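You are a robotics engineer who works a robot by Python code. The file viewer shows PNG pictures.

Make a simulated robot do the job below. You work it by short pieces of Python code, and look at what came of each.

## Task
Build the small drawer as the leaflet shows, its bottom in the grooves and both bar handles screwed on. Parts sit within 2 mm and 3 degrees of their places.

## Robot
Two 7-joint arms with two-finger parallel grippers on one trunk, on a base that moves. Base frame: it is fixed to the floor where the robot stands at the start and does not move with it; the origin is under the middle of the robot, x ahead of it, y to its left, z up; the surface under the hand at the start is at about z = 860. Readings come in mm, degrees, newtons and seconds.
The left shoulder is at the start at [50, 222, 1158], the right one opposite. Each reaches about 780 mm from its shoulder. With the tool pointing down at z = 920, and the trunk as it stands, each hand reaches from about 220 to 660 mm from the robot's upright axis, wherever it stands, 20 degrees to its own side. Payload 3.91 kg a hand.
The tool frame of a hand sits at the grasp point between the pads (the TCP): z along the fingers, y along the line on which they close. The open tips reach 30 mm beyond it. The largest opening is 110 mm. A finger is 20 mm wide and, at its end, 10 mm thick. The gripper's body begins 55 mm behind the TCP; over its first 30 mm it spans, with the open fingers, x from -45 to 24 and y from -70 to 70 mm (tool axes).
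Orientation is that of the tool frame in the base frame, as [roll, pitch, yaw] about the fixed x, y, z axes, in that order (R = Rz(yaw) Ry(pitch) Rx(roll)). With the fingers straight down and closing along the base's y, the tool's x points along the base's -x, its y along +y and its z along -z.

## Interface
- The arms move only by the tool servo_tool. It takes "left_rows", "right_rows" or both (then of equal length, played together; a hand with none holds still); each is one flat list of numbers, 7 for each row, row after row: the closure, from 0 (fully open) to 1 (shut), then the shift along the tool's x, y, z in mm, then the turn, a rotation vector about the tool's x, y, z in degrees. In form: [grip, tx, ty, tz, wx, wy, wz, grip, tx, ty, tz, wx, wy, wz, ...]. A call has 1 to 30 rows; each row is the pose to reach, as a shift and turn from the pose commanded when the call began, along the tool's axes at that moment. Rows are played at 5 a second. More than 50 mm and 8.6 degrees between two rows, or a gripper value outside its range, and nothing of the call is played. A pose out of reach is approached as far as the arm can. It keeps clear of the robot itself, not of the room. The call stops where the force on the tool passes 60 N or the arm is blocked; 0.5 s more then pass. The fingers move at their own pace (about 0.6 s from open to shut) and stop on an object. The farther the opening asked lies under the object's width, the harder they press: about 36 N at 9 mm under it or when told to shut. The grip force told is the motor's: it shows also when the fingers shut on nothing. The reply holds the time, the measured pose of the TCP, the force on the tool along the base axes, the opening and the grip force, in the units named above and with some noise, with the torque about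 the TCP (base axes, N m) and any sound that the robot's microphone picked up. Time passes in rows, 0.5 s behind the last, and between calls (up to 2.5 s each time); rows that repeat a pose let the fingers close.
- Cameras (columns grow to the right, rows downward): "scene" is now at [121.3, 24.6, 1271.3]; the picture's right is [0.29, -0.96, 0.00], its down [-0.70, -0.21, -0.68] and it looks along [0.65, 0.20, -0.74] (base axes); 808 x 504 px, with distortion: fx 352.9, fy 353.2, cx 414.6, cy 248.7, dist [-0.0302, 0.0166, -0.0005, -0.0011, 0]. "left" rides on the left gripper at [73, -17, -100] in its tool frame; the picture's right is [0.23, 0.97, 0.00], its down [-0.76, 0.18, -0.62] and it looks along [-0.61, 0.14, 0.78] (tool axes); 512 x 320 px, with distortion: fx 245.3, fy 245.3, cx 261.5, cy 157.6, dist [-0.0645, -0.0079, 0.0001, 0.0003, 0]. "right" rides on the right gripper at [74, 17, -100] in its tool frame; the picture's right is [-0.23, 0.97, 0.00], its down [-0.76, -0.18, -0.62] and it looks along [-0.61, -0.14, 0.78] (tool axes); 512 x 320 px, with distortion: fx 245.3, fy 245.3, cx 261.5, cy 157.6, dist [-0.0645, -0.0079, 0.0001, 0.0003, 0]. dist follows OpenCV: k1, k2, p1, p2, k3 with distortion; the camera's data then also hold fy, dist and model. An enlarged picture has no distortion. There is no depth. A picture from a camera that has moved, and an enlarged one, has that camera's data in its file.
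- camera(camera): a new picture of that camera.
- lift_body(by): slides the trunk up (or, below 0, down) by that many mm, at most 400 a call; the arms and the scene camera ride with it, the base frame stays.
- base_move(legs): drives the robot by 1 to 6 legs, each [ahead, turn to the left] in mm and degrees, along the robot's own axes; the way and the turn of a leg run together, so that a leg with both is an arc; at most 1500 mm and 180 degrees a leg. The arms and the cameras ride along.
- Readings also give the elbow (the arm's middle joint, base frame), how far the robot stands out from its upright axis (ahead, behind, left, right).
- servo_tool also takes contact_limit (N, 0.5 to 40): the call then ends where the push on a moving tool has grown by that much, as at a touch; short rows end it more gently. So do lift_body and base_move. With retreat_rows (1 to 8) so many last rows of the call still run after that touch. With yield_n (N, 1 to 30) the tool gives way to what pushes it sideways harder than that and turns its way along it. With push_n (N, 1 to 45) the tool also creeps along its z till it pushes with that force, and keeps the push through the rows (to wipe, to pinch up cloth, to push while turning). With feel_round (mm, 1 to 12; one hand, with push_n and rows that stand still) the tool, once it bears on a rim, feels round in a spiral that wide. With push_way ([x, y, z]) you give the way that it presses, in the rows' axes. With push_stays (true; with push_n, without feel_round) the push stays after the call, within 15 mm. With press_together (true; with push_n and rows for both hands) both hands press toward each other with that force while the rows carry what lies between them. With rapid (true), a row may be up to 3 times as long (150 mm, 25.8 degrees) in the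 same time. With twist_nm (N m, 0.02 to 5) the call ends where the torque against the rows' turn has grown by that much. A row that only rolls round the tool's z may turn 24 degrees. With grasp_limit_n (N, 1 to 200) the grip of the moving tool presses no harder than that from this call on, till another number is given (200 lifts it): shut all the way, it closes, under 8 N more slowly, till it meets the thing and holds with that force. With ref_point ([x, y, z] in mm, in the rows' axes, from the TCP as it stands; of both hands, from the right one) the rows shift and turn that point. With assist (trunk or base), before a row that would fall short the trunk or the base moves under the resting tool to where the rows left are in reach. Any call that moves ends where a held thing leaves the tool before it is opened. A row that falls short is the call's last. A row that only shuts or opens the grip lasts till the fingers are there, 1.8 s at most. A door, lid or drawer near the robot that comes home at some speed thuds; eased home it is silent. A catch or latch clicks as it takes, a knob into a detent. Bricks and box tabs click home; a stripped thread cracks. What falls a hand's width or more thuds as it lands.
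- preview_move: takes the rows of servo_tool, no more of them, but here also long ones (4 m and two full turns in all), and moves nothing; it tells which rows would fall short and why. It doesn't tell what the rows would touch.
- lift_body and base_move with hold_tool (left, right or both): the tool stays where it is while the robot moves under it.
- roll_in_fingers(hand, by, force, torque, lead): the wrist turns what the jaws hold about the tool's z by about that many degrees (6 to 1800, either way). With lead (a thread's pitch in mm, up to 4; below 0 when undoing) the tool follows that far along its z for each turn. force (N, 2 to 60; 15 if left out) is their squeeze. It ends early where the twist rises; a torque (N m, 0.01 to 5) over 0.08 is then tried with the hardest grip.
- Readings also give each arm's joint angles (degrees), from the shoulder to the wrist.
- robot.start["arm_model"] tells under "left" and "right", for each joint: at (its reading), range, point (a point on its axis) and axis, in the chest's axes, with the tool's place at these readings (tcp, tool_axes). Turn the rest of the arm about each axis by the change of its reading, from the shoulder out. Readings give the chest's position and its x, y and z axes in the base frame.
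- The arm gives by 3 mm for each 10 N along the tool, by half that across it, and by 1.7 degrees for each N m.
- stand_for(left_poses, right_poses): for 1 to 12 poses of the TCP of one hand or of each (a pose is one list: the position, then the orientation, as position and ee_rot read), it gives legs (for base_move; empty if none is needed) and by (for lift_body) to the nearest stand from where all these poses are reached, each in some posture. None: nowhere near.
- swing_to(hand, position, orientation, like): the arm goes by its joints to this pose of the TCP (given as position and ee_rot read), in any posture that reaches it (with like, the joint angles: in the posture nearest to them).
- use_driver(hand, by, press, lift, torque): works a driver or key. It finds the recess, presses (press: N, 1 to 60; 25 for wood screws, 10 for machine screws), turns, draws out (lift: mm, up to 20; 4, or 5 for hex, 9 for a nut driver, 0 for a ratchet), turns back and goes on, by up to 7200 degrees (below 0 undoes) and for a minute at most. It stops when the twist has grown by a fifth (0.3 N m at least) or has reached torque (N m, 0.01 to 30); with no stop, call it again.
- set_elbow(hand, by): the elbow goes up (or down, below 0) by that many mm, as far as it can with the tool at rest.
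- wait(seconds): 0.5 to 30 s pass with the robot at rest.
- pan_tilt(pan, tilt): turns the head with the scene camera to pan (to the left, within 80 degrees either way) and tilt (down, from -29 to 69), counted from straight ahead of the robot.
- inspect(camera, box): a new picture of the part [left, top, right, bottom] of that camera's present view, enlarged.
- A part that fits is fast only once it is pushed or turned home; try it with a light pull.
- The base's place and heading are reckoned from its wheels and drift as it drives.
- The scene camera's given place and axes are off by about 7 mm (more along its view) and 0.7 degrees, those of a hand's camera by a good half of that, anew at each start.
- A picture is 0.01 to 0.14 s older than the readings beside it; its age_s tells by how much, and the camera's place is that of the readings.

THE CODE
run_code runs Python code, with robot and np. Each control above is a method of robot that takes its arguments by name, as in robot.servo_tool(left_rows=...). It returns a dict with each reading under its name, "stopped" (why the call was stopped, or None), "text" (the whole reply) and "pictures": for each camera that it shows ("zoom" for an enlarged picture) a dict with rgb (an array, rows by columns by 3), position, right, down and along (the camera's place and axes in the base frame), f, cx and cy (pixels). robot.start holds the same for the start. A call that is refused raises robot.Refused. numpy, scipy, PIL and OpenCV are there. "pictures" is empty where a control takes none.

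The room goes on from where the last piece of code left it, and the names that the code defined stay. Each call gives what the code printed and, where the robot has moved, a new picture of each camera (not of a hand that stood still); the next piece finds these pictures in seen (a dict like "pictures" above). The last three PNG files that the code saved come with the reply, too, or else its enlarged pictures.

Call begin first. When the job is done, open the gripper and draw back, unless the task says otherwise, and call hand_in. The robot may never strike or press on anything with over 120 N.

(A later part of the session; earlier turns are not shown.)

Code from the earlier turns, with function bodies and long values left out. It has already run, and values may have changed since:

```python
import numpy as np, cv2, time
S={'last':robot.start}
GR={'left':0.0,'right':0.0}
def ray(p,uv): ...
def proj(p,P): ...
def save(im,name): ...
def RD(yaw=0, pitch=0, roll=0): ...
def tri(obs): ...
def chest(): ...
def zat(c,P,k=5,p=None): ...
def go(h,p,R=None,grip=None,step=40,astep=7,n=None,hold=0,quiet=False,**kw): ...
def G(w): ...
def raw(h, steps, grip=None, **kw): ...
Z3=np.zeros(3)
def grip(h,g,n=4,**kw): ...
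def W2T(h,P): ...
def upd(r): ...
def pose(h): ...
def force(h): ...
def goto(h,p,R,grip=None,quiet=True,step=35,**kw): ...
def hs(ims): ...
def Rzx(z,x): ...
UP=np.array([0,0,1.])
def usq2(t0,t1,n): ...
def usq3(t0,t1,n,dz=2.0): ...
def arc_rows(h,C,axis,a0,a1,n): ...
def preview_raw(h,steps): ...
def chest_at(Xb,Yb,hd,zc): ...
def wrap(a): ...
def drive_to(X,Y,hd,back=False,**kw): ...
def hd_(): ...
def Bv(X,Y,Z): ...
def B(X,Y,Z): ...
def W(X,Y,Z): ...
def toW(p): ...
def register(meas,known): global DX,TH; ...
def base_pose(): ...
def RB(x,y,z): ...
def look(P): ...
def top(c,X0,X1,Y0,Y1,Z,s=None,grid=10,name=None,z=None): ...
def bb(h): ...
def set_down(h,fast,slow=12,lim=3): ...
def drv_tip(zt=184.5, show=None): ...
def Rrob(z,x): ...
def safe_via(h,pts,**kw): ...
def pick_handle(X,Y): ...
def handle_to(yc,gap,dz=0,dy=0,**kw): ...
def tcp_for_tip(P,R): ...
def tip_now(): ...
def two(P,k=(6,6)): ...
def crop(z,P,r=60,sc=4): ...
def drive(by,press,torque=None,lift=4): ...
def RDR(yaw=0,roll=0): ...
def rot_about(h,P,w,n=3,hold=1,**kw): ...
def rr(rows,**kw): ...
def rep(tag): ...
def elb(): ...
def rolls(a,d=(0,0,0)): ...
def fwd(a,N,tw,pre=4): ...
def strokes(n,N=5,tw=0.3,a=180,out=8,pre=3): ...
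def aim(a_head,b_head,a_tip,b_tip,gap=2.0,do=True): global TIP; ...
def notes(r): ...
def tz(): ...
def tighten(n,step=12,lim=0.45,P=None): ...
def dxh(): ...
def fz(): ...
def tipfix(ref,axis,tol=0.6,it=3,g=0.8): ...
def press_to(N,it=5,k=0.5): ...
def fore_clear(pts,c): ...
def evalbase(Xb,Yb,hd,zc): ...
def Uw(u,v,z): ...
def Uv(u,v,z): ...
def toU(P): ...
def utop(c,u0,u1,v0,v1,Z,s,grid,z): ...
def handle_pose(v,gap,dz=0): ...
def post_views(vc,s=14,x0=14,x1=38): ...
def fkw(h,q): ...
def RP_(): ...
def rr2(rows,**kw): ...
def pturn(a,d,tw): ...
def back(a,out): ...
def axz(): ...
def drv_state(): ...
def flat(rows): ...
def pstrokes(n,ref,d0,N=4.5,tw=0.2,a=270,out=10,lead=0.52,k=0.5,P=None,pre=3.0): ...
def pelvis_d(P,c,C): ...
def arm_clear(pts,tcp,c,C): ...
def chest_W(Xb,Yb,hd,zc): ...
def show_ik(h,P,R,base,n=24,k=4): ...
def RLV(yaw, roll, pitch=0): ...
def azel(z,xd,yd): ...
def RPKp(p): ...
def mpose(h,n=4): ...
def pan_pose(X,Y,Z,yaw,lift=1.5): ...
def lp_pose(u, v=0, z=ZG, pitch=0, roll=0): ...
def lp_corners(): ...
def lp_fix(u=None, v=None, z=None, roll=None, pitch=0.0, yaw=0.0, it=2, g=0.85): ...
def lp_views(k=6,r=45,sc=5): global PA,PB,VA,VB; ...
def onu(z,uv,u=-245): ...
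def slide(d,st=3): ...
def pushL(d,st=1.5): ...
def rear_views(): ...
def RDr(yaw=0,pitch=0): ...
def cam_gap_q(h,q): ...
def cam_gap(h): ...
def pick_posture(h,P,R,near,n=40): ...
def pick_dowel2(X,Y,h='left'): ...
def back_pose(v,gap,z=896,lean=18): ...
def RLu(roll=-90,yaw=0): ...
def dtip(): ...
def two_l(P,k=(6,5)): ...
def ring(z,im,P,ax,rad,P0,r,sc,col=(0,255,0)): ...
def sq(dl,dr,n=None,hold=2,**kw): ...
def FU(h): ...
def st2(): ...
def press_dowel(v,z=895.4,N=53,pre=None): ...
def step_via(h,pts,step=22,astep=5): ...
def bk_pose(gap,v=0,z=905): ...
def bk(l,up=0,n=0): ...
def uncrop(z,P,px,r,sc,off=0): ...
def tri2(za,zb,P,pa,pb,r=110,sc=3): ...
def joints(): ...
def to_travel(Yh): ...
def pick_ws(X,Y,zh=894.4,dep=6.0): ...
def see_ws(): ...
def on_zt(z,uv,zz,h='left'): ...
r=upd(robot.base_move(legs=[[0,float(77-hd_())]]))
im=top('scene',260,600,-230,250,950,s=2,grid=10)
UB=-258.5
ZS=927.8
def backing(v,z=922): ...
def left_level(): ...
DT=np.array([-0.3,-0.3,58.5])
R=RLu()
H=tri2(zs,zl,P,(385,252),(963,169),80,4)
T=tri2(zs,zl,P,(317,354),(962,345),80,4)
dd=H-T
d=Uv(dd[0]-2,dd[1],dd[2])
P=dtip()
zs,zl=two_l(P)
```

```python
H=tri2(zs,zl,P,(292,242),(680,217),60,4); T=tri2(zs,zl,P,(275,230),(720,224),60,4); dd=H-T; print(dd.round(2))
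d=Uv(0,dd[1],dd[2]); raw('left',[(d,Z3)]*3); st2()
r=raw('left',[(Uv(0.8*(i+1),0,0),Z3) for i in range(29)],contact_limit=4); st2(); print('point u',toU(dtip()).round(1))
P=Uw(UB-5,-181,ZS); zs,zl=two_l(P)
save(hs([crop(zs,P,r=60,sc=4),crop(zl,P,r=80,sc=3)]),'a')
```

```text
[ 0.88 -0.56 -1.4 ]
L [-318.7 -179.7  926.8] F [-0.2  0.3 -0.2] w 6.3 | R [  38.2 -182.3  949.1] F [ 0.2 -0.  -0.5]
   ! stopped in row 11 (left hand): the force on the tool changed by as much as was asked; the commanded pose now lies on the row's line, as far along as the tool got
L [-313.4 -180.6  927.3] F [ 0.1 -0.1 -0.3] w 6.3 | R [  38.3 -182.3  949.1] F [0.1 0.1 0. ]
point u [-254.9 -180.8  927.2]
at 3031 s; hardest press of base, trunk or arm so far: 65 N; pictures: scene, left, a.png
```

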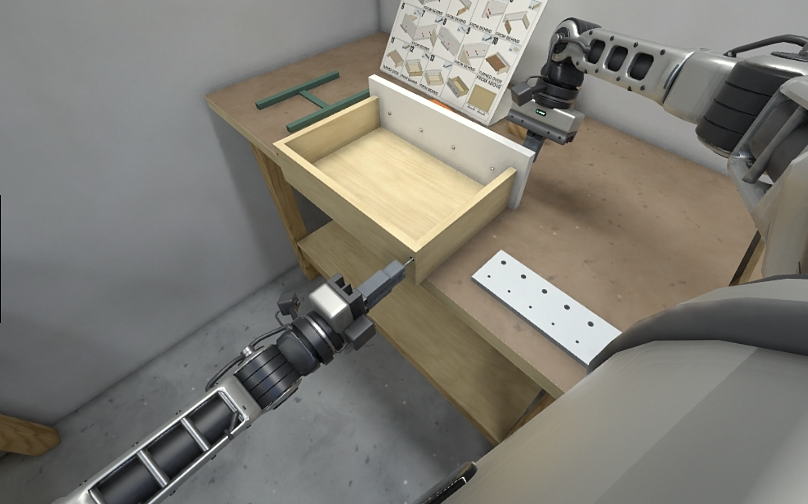

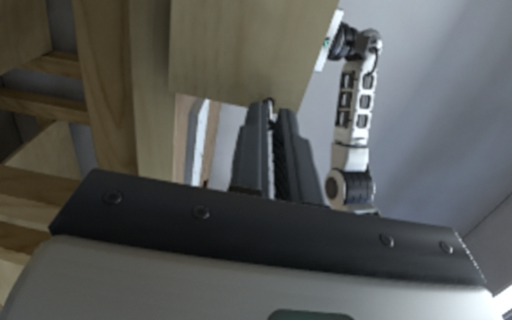

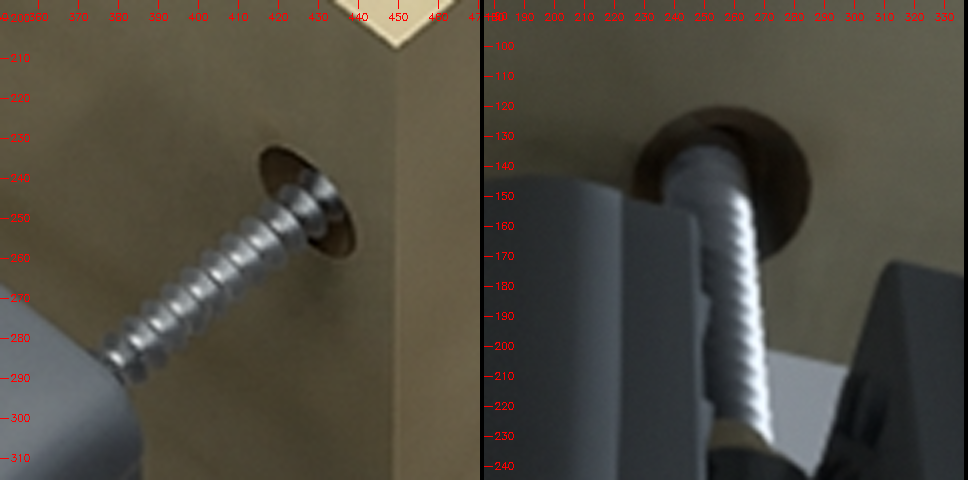

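```python
raw('left',[(Uv(-0.5,0.8,0.6),Z3)]*3); st2()
r=raw('left',[(Uv(0.7*(i+1),0,0),Z3) for i in range(26)],contact_limit=5); st2(); print('point u',toU(dtip()).round(1))
P=Uw(UB-5,-181,ZS); zs,zl=two_l(P)
save(hs([crop(zs,P,r=60,sc=4),crop(zl,P,r=80,sc=3)]),'a')
```

```text
L [-313.9 -179.5  926.8] F [-0.7 -0.5 -0.8] w 6.3 | R [  38.3 -182.3  949.1] F [ 0.5  0.6 -1.2]
   ! stopped in row 6 (left hand): the force on the tool changed by as much as was asked; the commanded pose now lies on the row's line, as far along as the tool got
L [-311.9 -179.8  927.6] F [-0.4 -0.5  0.4] w 6.3 | R [  38.3 -182.3  949.2] F [ 0.4 -0.1  0.5]
point u [-253.4 -180.   927.5]
at 3033 s; hardest press of base, trunk or arm so far: 65 N; pictures: scene, a.png
```

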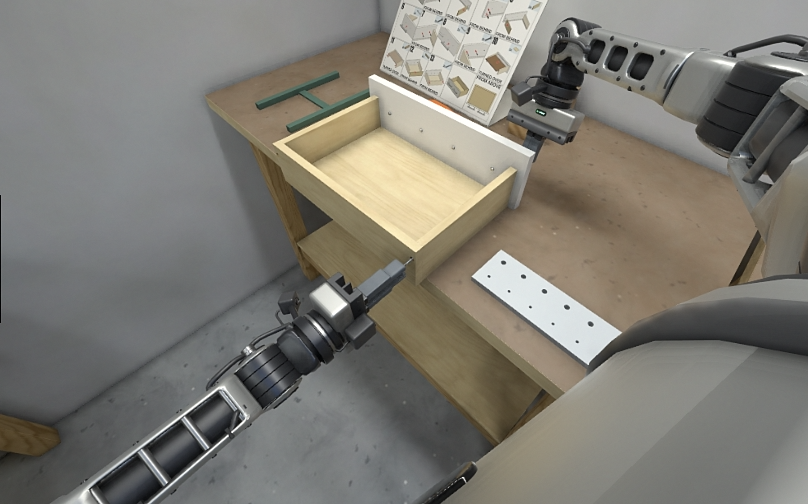

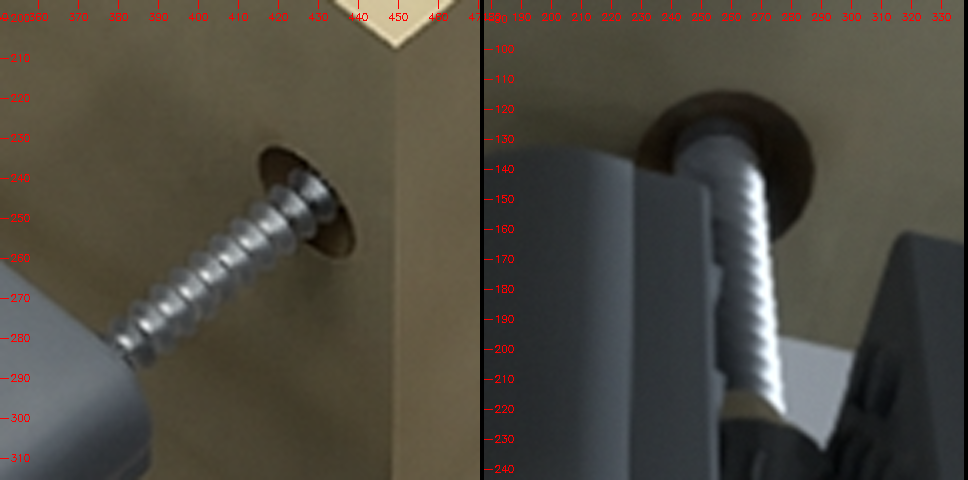

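```python
def Ft(h='left'): return pose(h)[1].T@force(h)
def Tt(h='left'): return pose(h)[1].T@np.array(S['st'][h+'_torque'])
def rl(rows,g=None,**kw):
    f=[]
    for d,w in rows: f+=[float(GR['left'] if g is None else g),*map(float,d),*map(float,w)]
    if g is not None: GR['left']=g
    r=upd(robot.servo_tool(left_rows=f,**kw)); notes(r); return r
def rp(tag=''):
    print(tag,'pt',toU(dtip()).round(1),'Ft',Ft().round(1),'Tt',Tt().round(2),'w',S['st']['left_gripper_width'],'q7',round(S['st']['left_joint angles'][6]),'R',FU('right').round(1))
rl([((0,0,1.0),Z3),((0,0,2),Z3),((0,0,2),Z3)]); rp()
rl([(Z3,(0,0,a)) for a in (8,16,24,32,40,40)]); rp()
rl([(Z3,(0,0,-a)) for a in (8,16,24,32,40,40)]); rp()
P=Uw(UB-5,-181,ZS); zs,zl=two_l(P)
save(hs([crop(zs,P,r=60,sc=4),crop(zl,P,r=80,sc=3)]),'a')
```

```text
pt [-253.3 -180.   927.5] Ft [-1.   1.1 -3.5] Tt [-0.02 -0.02 -0.01] w 6.3 q7 -64 R [ 1.1 -0.2  0.2]
 pt [-252.8 -179.5  928.1] Ft [ 0.2  1.8 -0.4] Tt [-0.14  0.03 -0.03] w 6.3 q7 -88 R [ 0.6  0.5 -0.4]
 pt [-251.7 -179.7  926.4] Ft [-0.8  0.5 -0.2] Tt [-0.03 -0.03 -0.02] w 6.3 q7 -61 R [ 0.4  0.8 -0.4]
at 3037 s; hardest press of base, trunk or arm so far: 65 N; pictures: scene, a.png
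```

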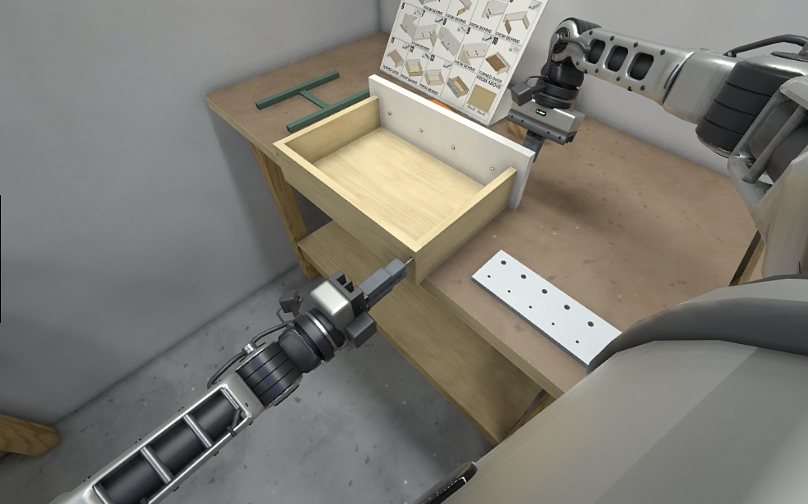

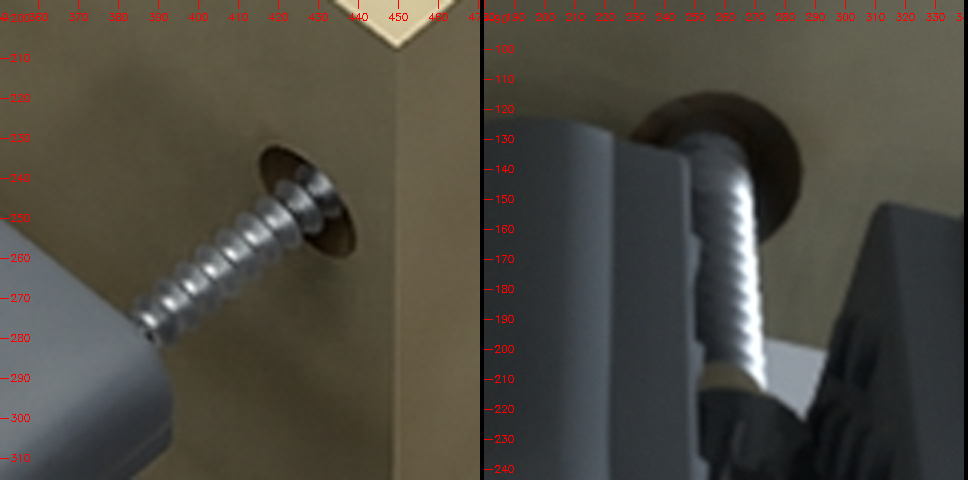

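```python
r=raw('left',[(Uv(0.6*(i+1),0,0),Z3) for i in range(26)],contact_limit=5); rp()
P=Uw(UB-5,-181,ZS); zs,zl=two_l(P)
save(hs([crop(zs,P,r=60,sc=4),crop(zl,P,r=80,sc=3)]),'a')
```

```text
! stopped in row 22 (left hand): the force on the tool changed by as much as was asked; the commanded pose now lies on the row's line, as far along as the tool got
 pt [-241.7 -178.9  927.1] Ft [-0.3  0.3 -0.9] Tt [0. 0. 0.] w 6.3 q7 -61 R [ 1.  -0.   0.3]
at 3042 s; hardest press of base, trunk or arm so far: 65 N; pictures: scene, left, a.png
```

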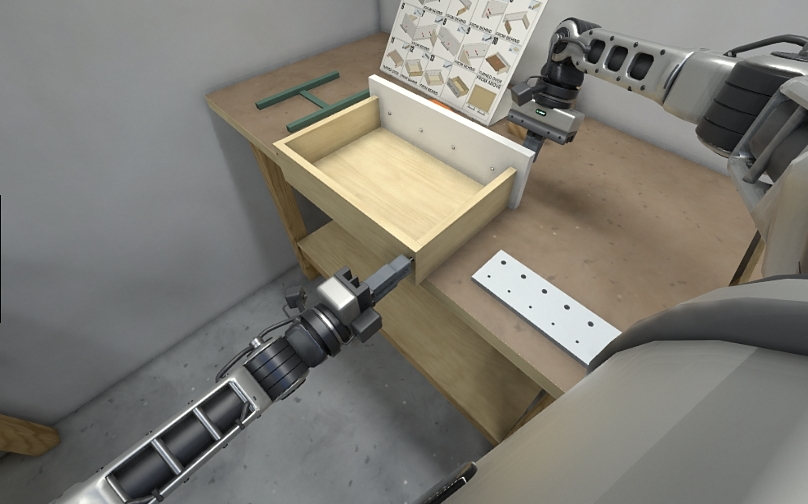

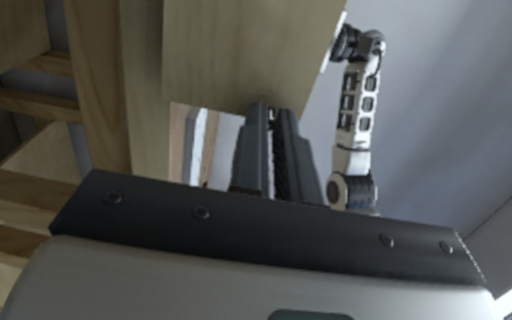

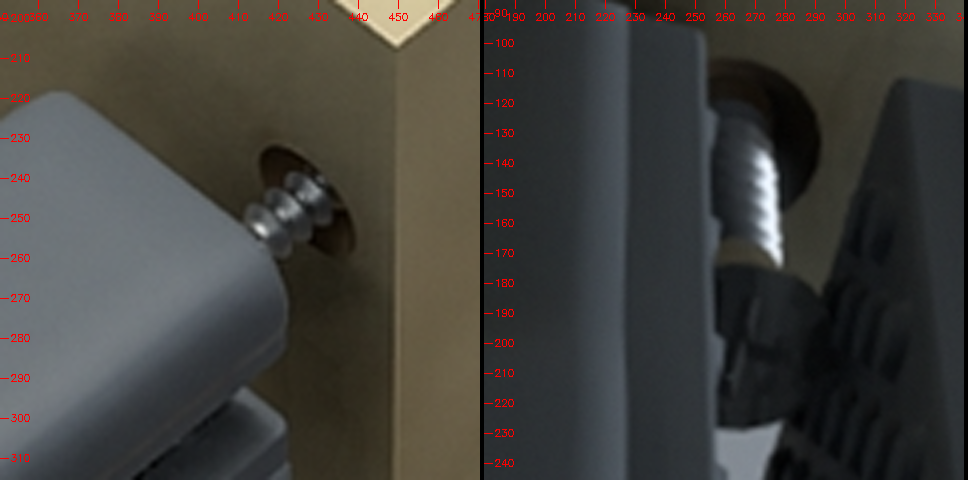

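```python
sq(Uv(4.5,0,0),Uv(-3.5,0,-0.3),n=4); rp()
r=rl([((0,0,0.45*k/5),(0,0,18*k)) for k in range(1,6)]+[((0,0,0.45),(0,0,90))]*2,twist_nm=0.25); rp(); bb('left')
P=Uw(UB-5,-181,ZS); zs,zl=two_l(P)
save(hs([crop(zs,P,r=60,sc=4),crop(zl,P,r=80,sc=3)]),'a')
```

```text
L [-299.9 -178.8  926.9] F [-10.8  -1.3   0.8] w 6.3 | R [  37.5 -183.6  952. ] F [ 5.5 -1.   0. ]
 pt [-241.4 -179.3  926.8] Ft [ -1.3   0.8 -10.8] Tt [-0.06 -0.09 -0.02] w 6.3 q7 -61 R [ 5.5 -1.   0. ]
 pt [-239.9 -178.8  927.6] Ft [ 2.1  1.6 -9.3] Tt [ 0.03  0.07 -0.08] w 6.3 q7 -116 R [ 6.5 -0.2 -0.4]
t=3044.4 left p=[ 259.7 -168.1  927.7] z=[1. 0. 0.] x=[-0.    0.01  1.  ] F=[-9.3 -1.6  2.1] T=[-0.08 -0.07  0.03] w=6.3 g=36.0 q=[  26   11  -68   82  -36   16 -116]
at 3044 s; hardest press of base, trunk or arm so far: 65 N; pictures: scene, right, left, a.png
```

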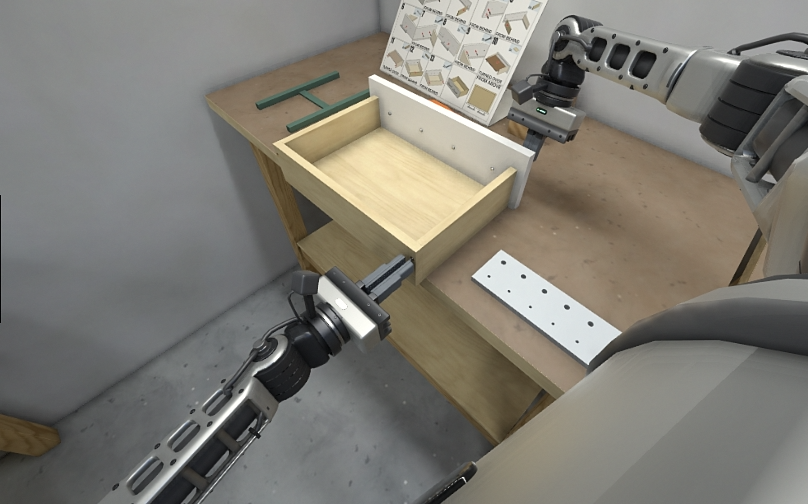

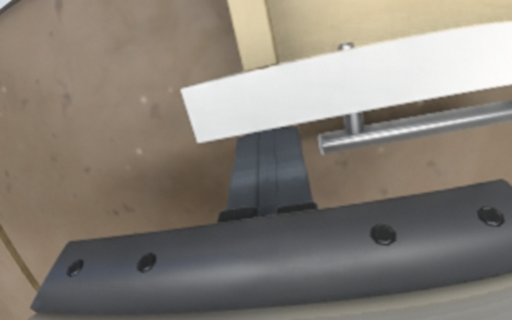

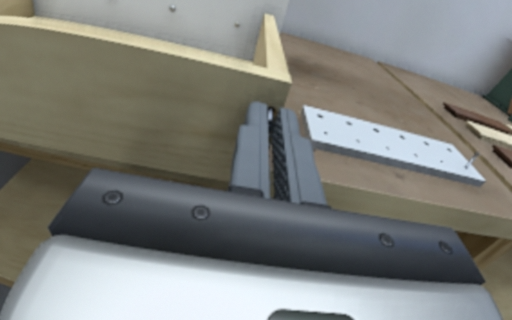

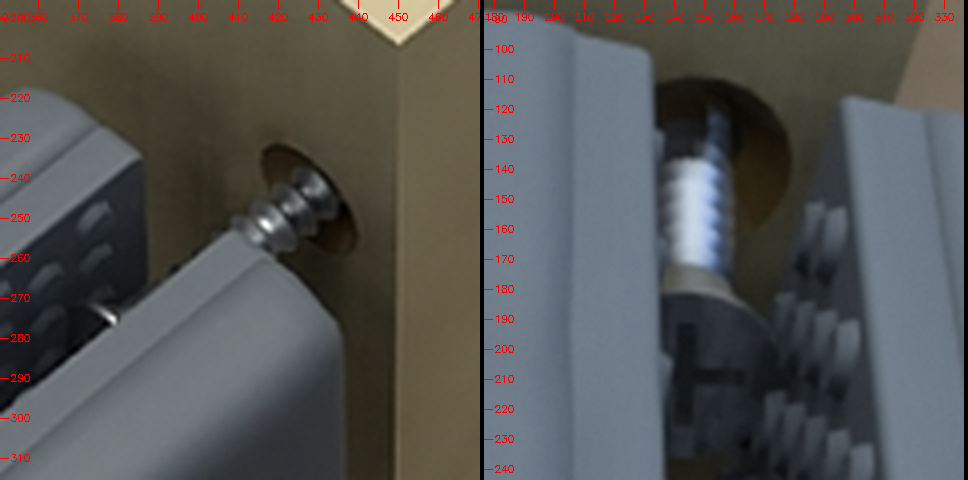

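```python
def rolls_(a,d0=0,d1=0):
    n=int(np.ceil(abs(a)/22.6)); return [((0,0,d0+(d1-d0)*k/n),(0,0,a*k/n)) for k in range(1,n+1)]
def hipL():
    c,C=chest(); p,R,pts=fkw('left',S['st']['left_joint angles']); return int(arm_clear(pts,p,c,C))
def fstroke(a=270,N=11,ref=None):
    F=-Ft()[2]; rl([((0,0,-0.2*F),Z3),((0,0,-0.37*F),Z3),((0,0,-0.37*F),Z3)]); p0=pose('left')[0] if ref is None else ref
    grip('left',G(17),n=3)
    rl(rolls_(-a)+[(Z3,(0,0,-a))])
    for i in range(2):
        e=p0-pose('left')[0]
        if np.linalg.norm(e)>0.8: raw('left',[(e*0.8,Z3)]*2)
    grip('left',1,n=5); rp('regrip')
    rl([((0,0,0.2*N),Z3),((0,0,0.4*N),Z3),((0,0,0.4*N),Z3)]); rp('press')
    r=rl(rolls_(a,0,1.75*a/360)+[((0,0,1.75*a/360),(0,0,a))]); rp('turned'); print(np.round(S['st']['left_joint angles']),hipL())
fstroke()
P=Uw(UB-5,-181,ZS); zs,zl=two_l(P)
save(hs([crop(zs,P,r=60,sc=4),crop(zl,P,r=80,sc=3)]),'a')
```

```text
regrip pt [-239.6 -180.1  927.5] Ft [ 0.3  0.3 -0.1] Tt [-0.05  0.02  0.01] w 6.1 q7 75 R [4.7 0.1 0.3]
press pt [-239.5 -180.3  927.5] Ft [ 2.1 -2.  -8.4] Tt [0.05 0.08 0.01] w 6.1 q7 75 R [ 5.5 -0.4 -0.7]
turned pt [-236.6 -178.7  927.3] Ft [ 2.1  0.5 -5.6] Tt [-0.03  0.03 -0.07] w 6.4 q7 -120 R [5.4 0.4 1. ]
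[  26.   11.  -69.   81.  -32.   15. -120.] 93
at 3054 s; hardest press of base, trunk or arm so far: 65 N; pictures: scene, left, a.png
```

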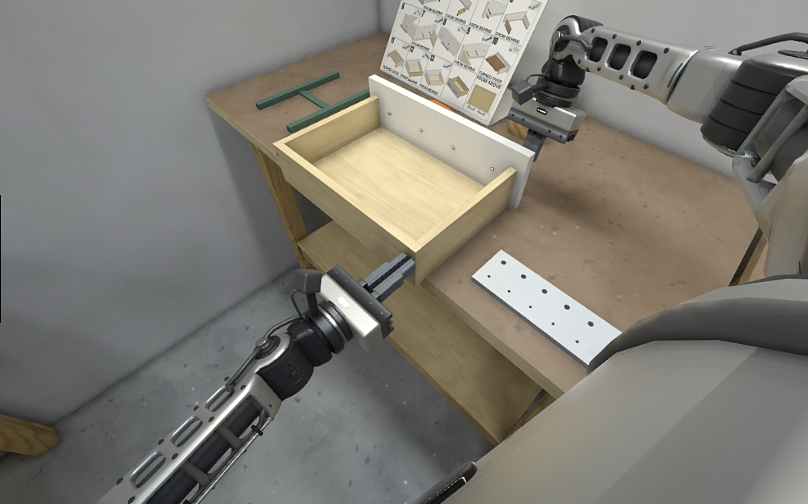

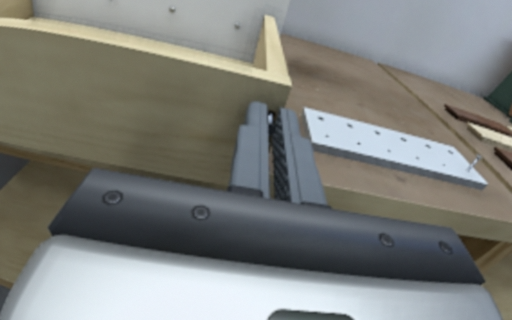

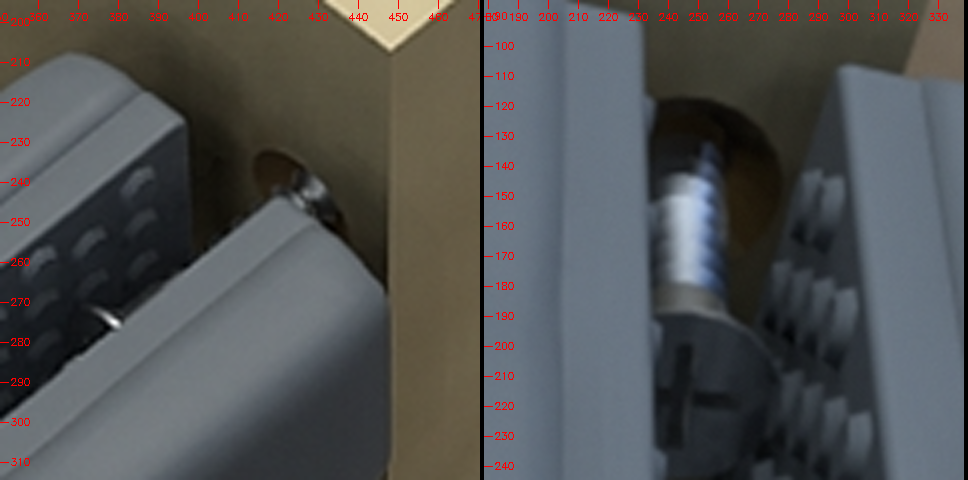

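```python
rl([((0,0,-2),Z3),((0,0,-3.5),Z3),((0,0,-4.5),Z3),((0,0,-4.5),Z3),((0,0,-4.5),Z3)]); rp('pull')
rl([((0,0,1),Z3),((0,0,2),Z3),((0,0,2),Z3)]); rp()
grip('left',G(22),n=3)
rl([((0,0,-d),Z3) for d in (4,10,18,26)]+[((0,0,-26),(0,0,-a)) for a in (22,44,66,88,90,90)]); rp()
P=Uw(UB-9,-181,ZS); zs,zl=two_l(P)
save(hs([crop(zs,P,r=60,sc=4),crop(zl,P,r=80,sc=3)]),'a')
```

```text
pull pt [-237.3 -178.4  927. ] Ft [ 0.5 -0.2  3.9] Tt [ 0.04 -0.01 -0.04] w 6.4 q7 -120 R [ 2.4  0.6 -0.2]
 pt [-238.  -178.3  927.4] Ft [ 0.6  0.4 -0.1] Tt [ 0.02  0.04 -0.03] w 6.4 q7 -120 R [ 3.2 -0.3  0.2]
 pt [-262.5 -179.2  927.1] Ft [-0.9 -0.6  1.2] Tt [ 0.03 -0.03  0.01] w 21.6 q7 -60 R [ 3.5  0.8 -0.3]
at 3059 s; hardest press of base, trunk or arm so far: 65 N; pictures: scene, left, a.png
```

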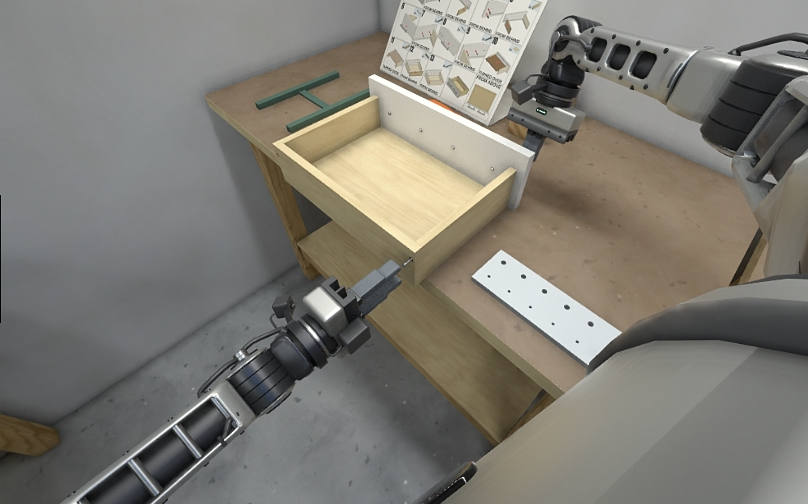

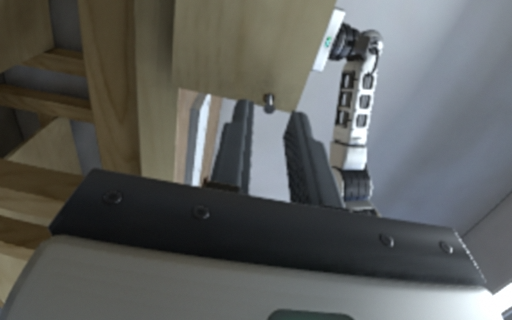

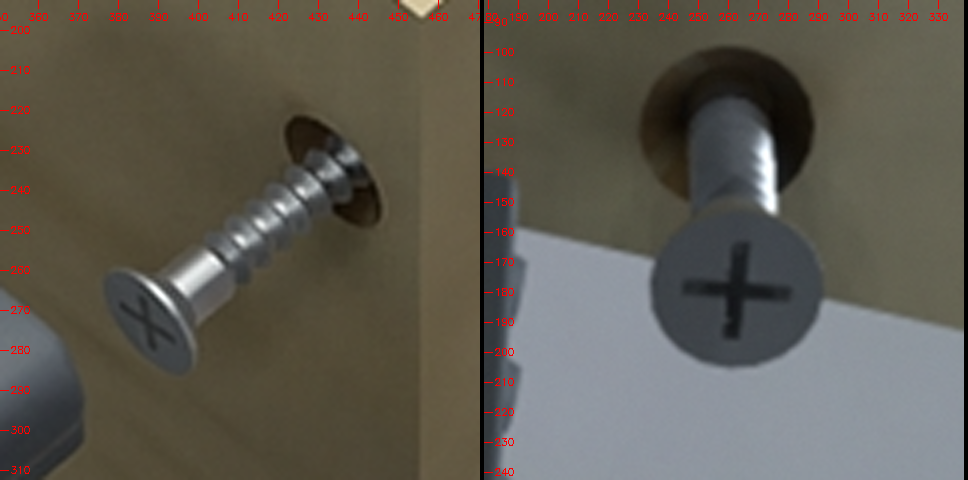

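```python
H=tri([(zs,uncrop(zs,P,(333,171),60,4)),(zl,uncrop(zl,P,(727,127),80,3,484))]); T=tri([(zs,uncrop(zs,P,(149,323),60,4)),(zl,uncrop(zl,P,(737,290),80,3,484))]); print(toU(H).round(1),toU(T).round(1))
sq(Uv(-20,0,0),Uv(14,0,0),n=5)
print(to_travel(-165))
r=upd(robot.base_move(legs=[[0,float(5-hd_())]])); notes(r); print(np.round(base_pose(),1))
look(W(420,-380,880))
R=RD(-90,0); grip('left',G(26),n=2)
ok=step_via('left',[(W(388.6,-444.5,1000),R)],step=30,astep=7)
goto('left',W(388.6,-444.5,978),R,step=15); bb('left')
P=W(388.6,-444.5,886)
zs=zat('scene',P,6); zl=zat('left',P,4)
save(hs([crop(zs,P,r=110,sc=3),crop(zl,P,r=110,sc=3)]),'a')
```

```text
[-258.9 -180.   927.2] [-275.1 -180.2  927.5]
L [-341.  -178.7  926.7] F [-0.1 -0.2  0.2] w 21.6 | R [  49.2 -183.   951.1] F [0.1 0.5 0.3]
117.73864197278179
[ 199. -171.  935.] [ 32  25 -80  94   8  13 -62] cam 117 elbow [-265. -212. 1012.] w 21.6 F [ 0.2 -0.2  0. ]
[ 125. -152.  979.] [  90   30 -118  120   48  -25  -53] cam 117 elbow [-266.  -98. 1232.] w 21.6 F [ 0.3 -0.4 -0.5]
[  87. -109. 1022.] [ 107   14 -114  102  103  -67  -44] cam 115 elbow [-184.  -99. 1318.] w 21.6 F [0.3 0.1 0. ]
[ -45.  -67. 1059.] [ 117   38 -121  113  105  -70  -23] cam 110 elbow [-310. -132. 1344.] w 21.6 F [-0.1 -1.6 -0.1]
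True
[   4.8 -488.9    2.8]
[ 390. -446.  997.] [ 106   14 -119  104  101  -63  -10] cam 114 elbow [ 327. -192. 1314.] w 25.5 F [-1.   0.4 -0.3]
t=3082.6 left p=[ 387.6 -444.7  977.7] z=[-0.  0. -1.] x=[0. 1. 0.] F=[0.5 0.5 1.3] T=[0.   0.02 0.01] w=25.5 g=0.1 q=[ 104   13 -120  103   99  -61   -9]
at 3083 s; hardest press of base, trunk or arm so far: 65 N; pictures: scene, right, left, a.png
```

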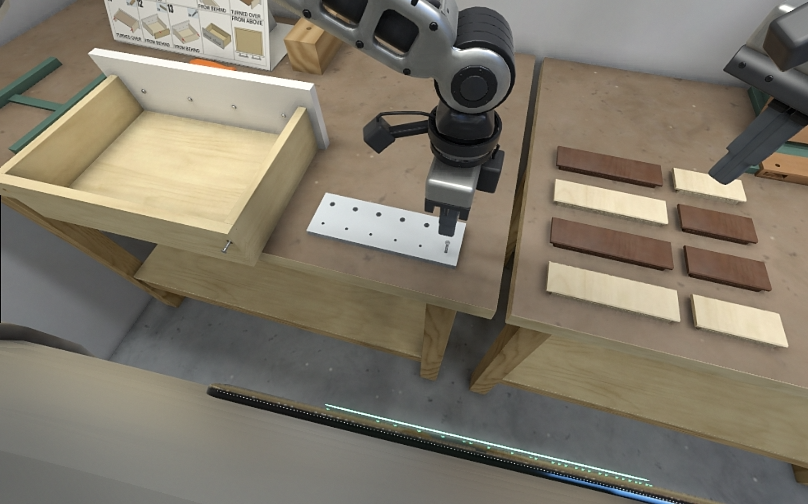

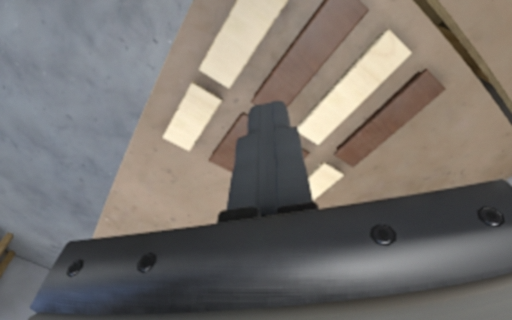

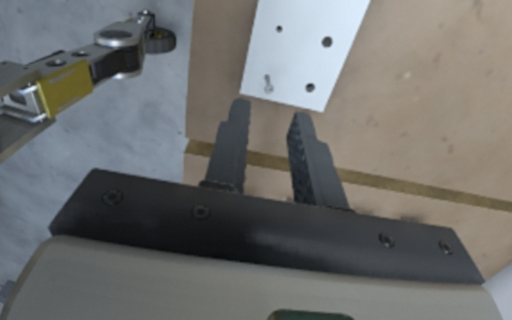

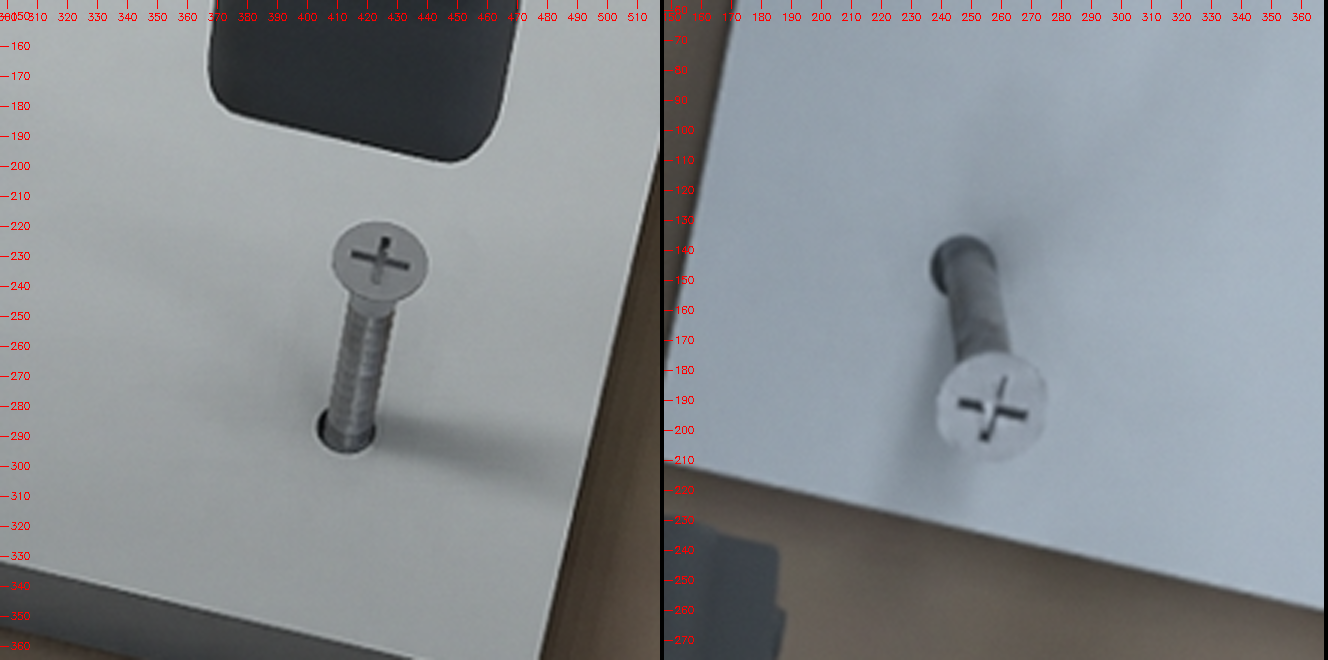

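```python
Hh=toW(tri([(zs,uncrop(zs,P,(380,262),110,3)),(zl,uncrop(zl,P,(992,407),110,3,664))]))
Ff=toW(tri([(zs,uncrop(zs,P,(346,429),110,3)),(zl,uncrop(zl,P,(963,266),110,3,664))])); print(Hh.round(1),Ff.round(1))
pick_ws(Hh[0]-1.3,Hh[1])
P,zs,zl,im=see_ws(); save(im,'a')
```

```text
[ 389.4 -446.8  895.6] [ 387.4 -446.3  872.2]
off [-0.35  0.61 -0.16]
t=3089.9 left p=[ 388.4 -447.5  918.6] z=[-0. -0. -1.] x=[ 0.  1. -0.] F=[-0.2  0.4 -0.9] T=[-0.02  0.03  0.02] w=6.3 g=36.0 q=[  98   10 -125   99   93  -56   -8]
t=3093.3 left p=[ 389.6 -446.7  983.1] z=[ 0. -0. -1.] x=[ 0.  1. -0.] F=[-1.1 -0.1 -0.1] T=[-0.02  0.02  0.  ] w=6.3 g=35.6 q=[ 105   13 -120  103   99  -62  -10]
at 3093 s; hardest press of base, trunk or arm so far: 65 N; pictures: scene, left, a.png
```

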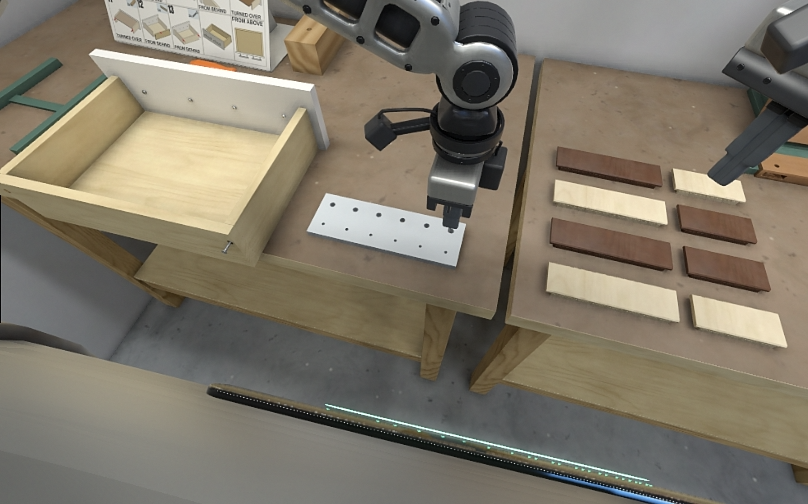

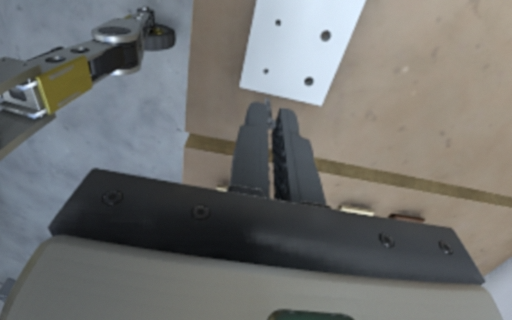

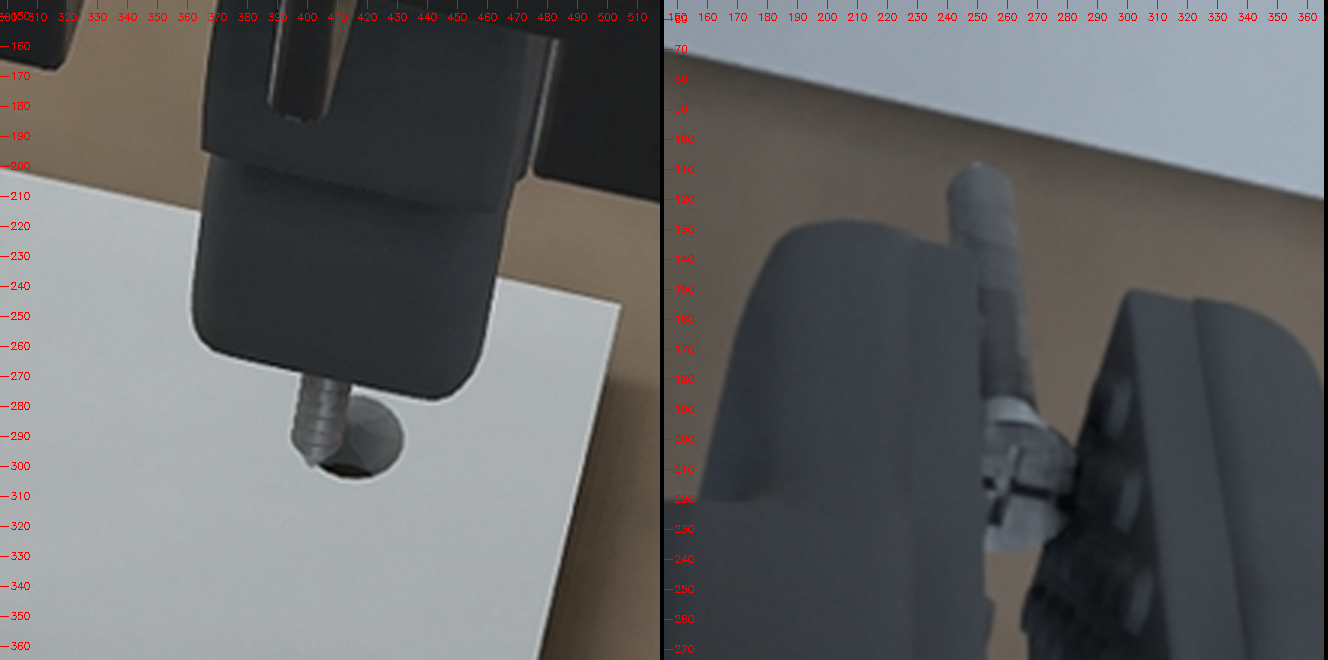

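```python
T=tri([(zs,uncrop(zs,P,(311,468),110,3)),(zl,uncrop(zl,P,(977,162),110,3,664))]); print('point in tool',W2T('left',T).round(1))
safe_via('left',[(pose('left')[0]+UP*50,pose('left')[1]),(RB(400,150,1065),RDr(-90))])
drive_to(10,-130,78)
look(Uw(-200,150,900))
im=top('scene',260,600,-230,250,950,s=2,grid=10); save(im,'a')
```

```text
point in tool [ 0.5 -0.6 60.4]
base [  22.1 -139.9   76.1] [455.0, 293.0, 461.0, 523.0] 1241.5
at 3105 s; hardest press of base, trunk or arm so far: 65 N; pictures: scene, right, left, a.png
```

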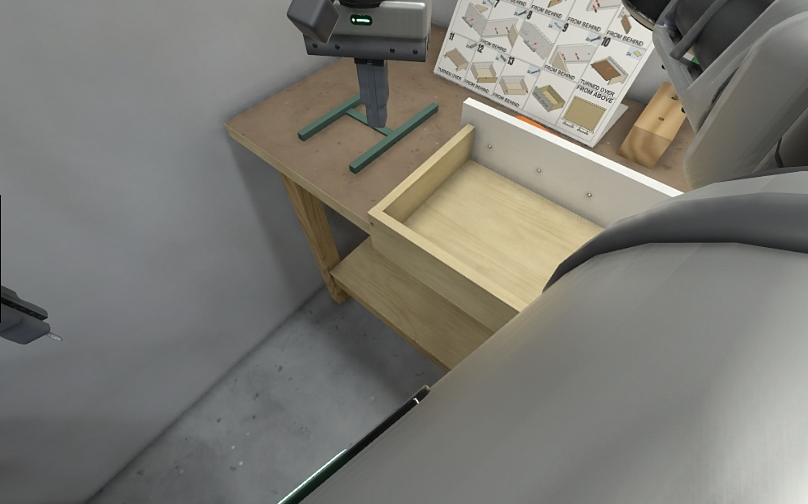

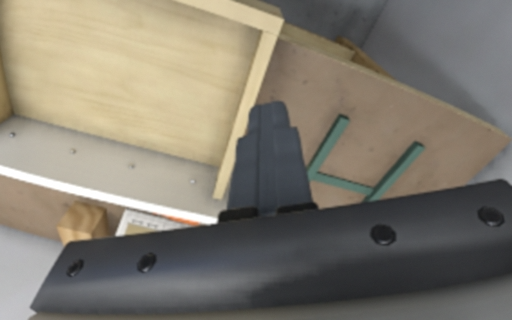

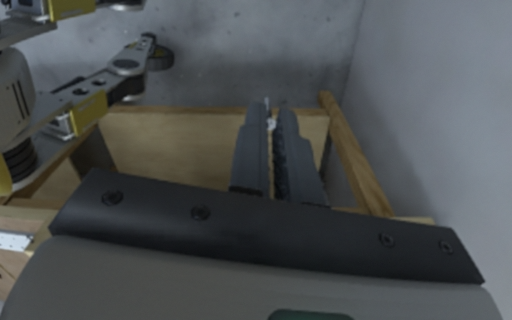

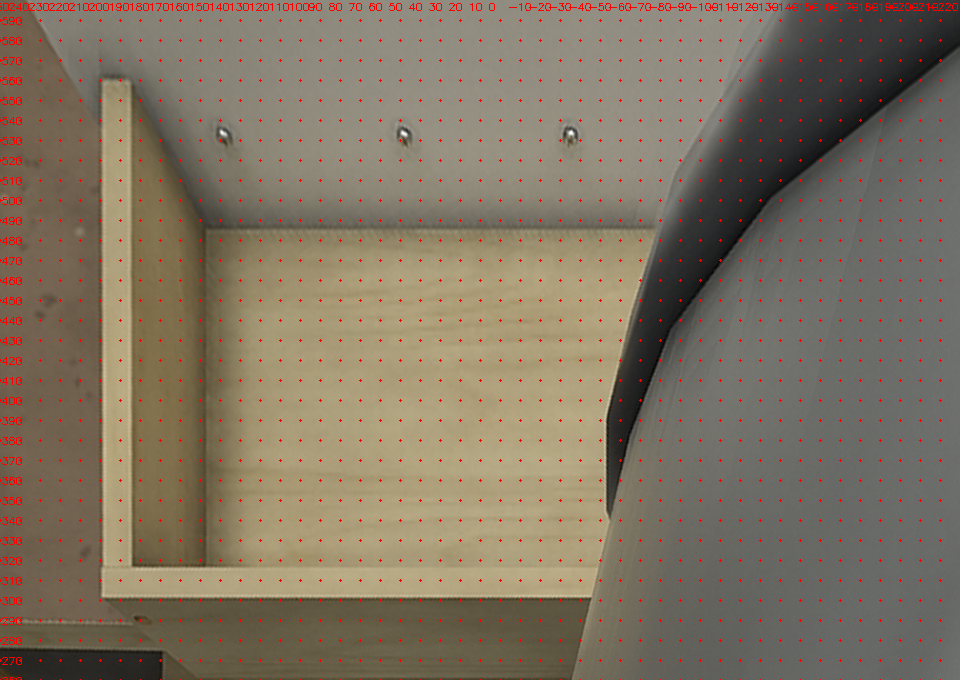

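```python
U0=np.array([560.3,9.5]); UY=0.05
backing(182); ok=left_level()
DT=np.array([0.6,-0.5,59.5]); R=RLu()
goto('left',Uw(UB-9,183.5,ZS)-R@DT,R,step=12); bb('left')
P=dtip()+Uv(3,0,0); zs,zl=two_l(P)
save(hs([crop(zs,P,r=80,sc=4),crop(zl,P,r=80,sc=4)]),'a')
```

```text
! stopped in row 18 (right hand): the force on the tool changed by as much as was asked; the commanded pose now lies on the row's line, as far along as the tool got
L [-590.8  275.4 1066.5] F [-0.  -0.1 -0.2] w 6.3 | R [ 37.7 180.7 946.4] F [1.3 0.  0.5]
[ 102.  240. 1021.] [ 107   13 -114  102  102  -68  -43] cam 115 elbow [-164.  250. 1316.] w 6.3 F [-0.7 -0.1 -0.8]
[143. 202. 990.] [  91   30 -116  120   53  -26  -56] cam 117 elbow [-252.  254. 1244.] w 6.3 F [0.5 0.4 0.5]
[180. 179. 944.] [ 32  31 -80 100   9  14 -62] cam 117 elbow [-284.  134. 1020.] w 6.3 F [-0.6 -0.9 -0.3]
t=3125.5 left p=[234.7 192.6 927.7] z=[ 1.  0. -0.] x=[-0.  1.  0.] F=[-0.6  0.7 -0.7] T=[ 0.01  0.01 -0.02] w=6.3 g=36.1 q=[ 34  20 -81  87   8  15 -61]
at 3126 s; hardest press of base, trunk or arm so far: 65 N; pictures: scene, right, left, a.png
```

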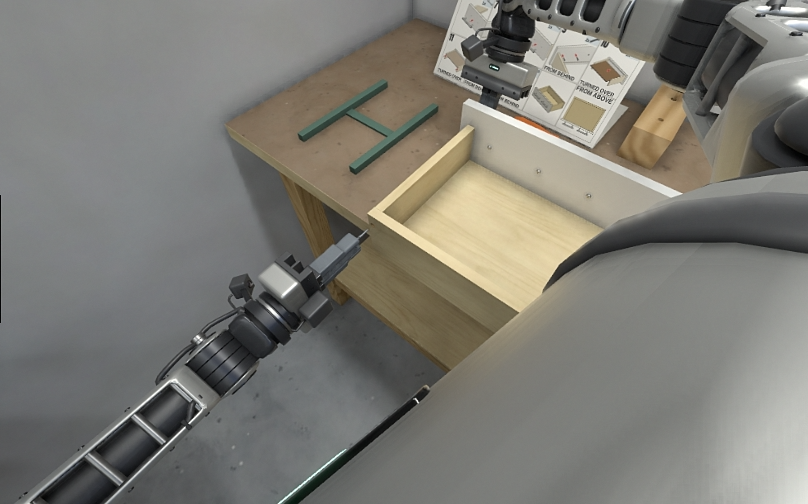

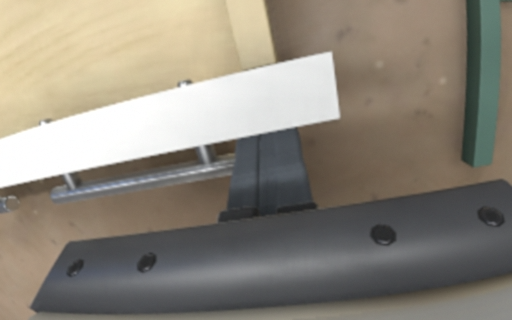

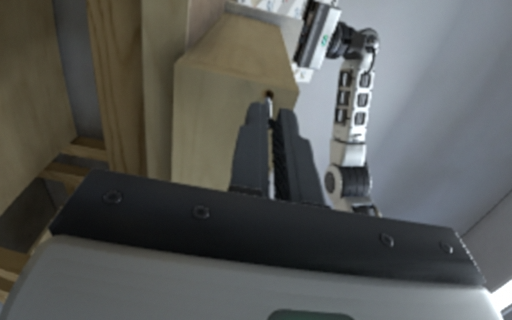

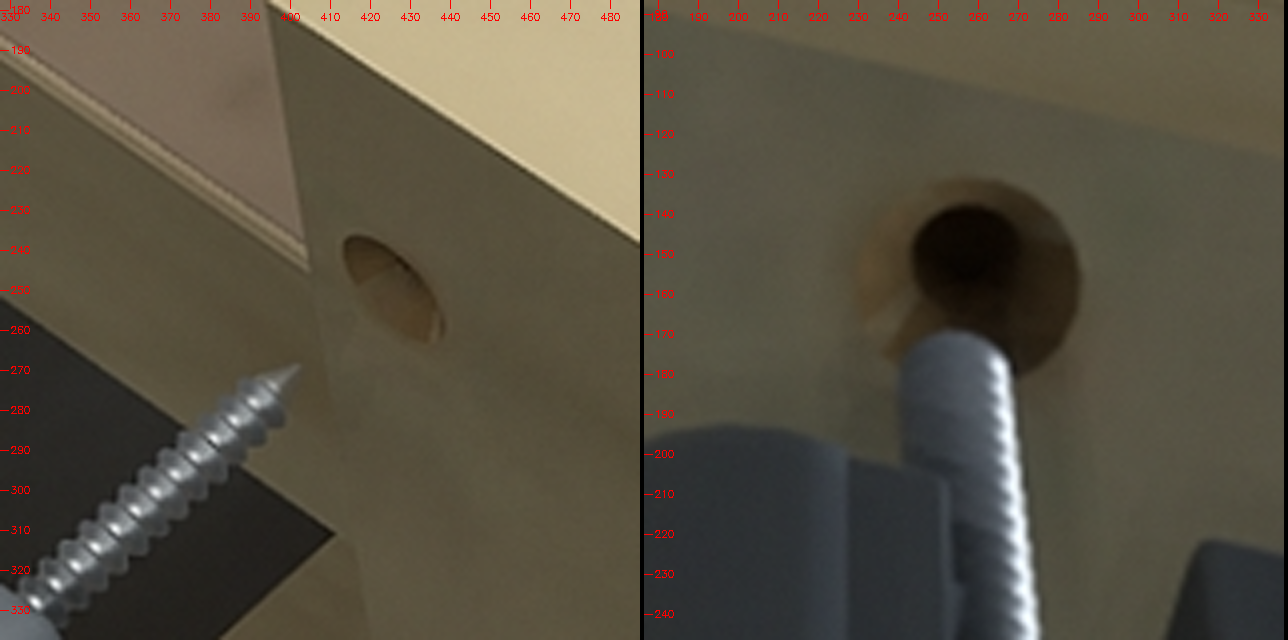

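```python
H=tri2(zs,zl,P,(394,290),(969,282),80,4); T=tri2(zs,zl,P,(301,365),(953,340),80,4); dd=H-T; print(H.round(1),T.round(1),dd.round(2))
d=Uv(dd[0]-1.5,dd[1],dd[2]); raw('left',[(d*min(i+1,4)/4,Z3) for i in range(6)]); bb('left')
P=dtip(); zs,zl=two_l(P)
save(hs([crop(zs,P,r=60,sc=4),crop(zl,P,r=60,sc=4)]),'a')
```

```text
[-258.1  182.9  927.2] [-265.5  183.8  926.3] [ 7.38 -0.98  0.87]
t=3126.8 left p=[240.6 191.9 929.5] z=[ 1.  0. -0.] x=[-0.  1.  0.] F=[0.  0.  0.2] T=[-0.01  0.02  0.01] w=6.3 g=36.0 q=[ 35  20 -81  87   8  14 -60]
at 3127 s; hardest press of base, trunk or arm so far: 65 N; pictures: scene, left, a.png
```

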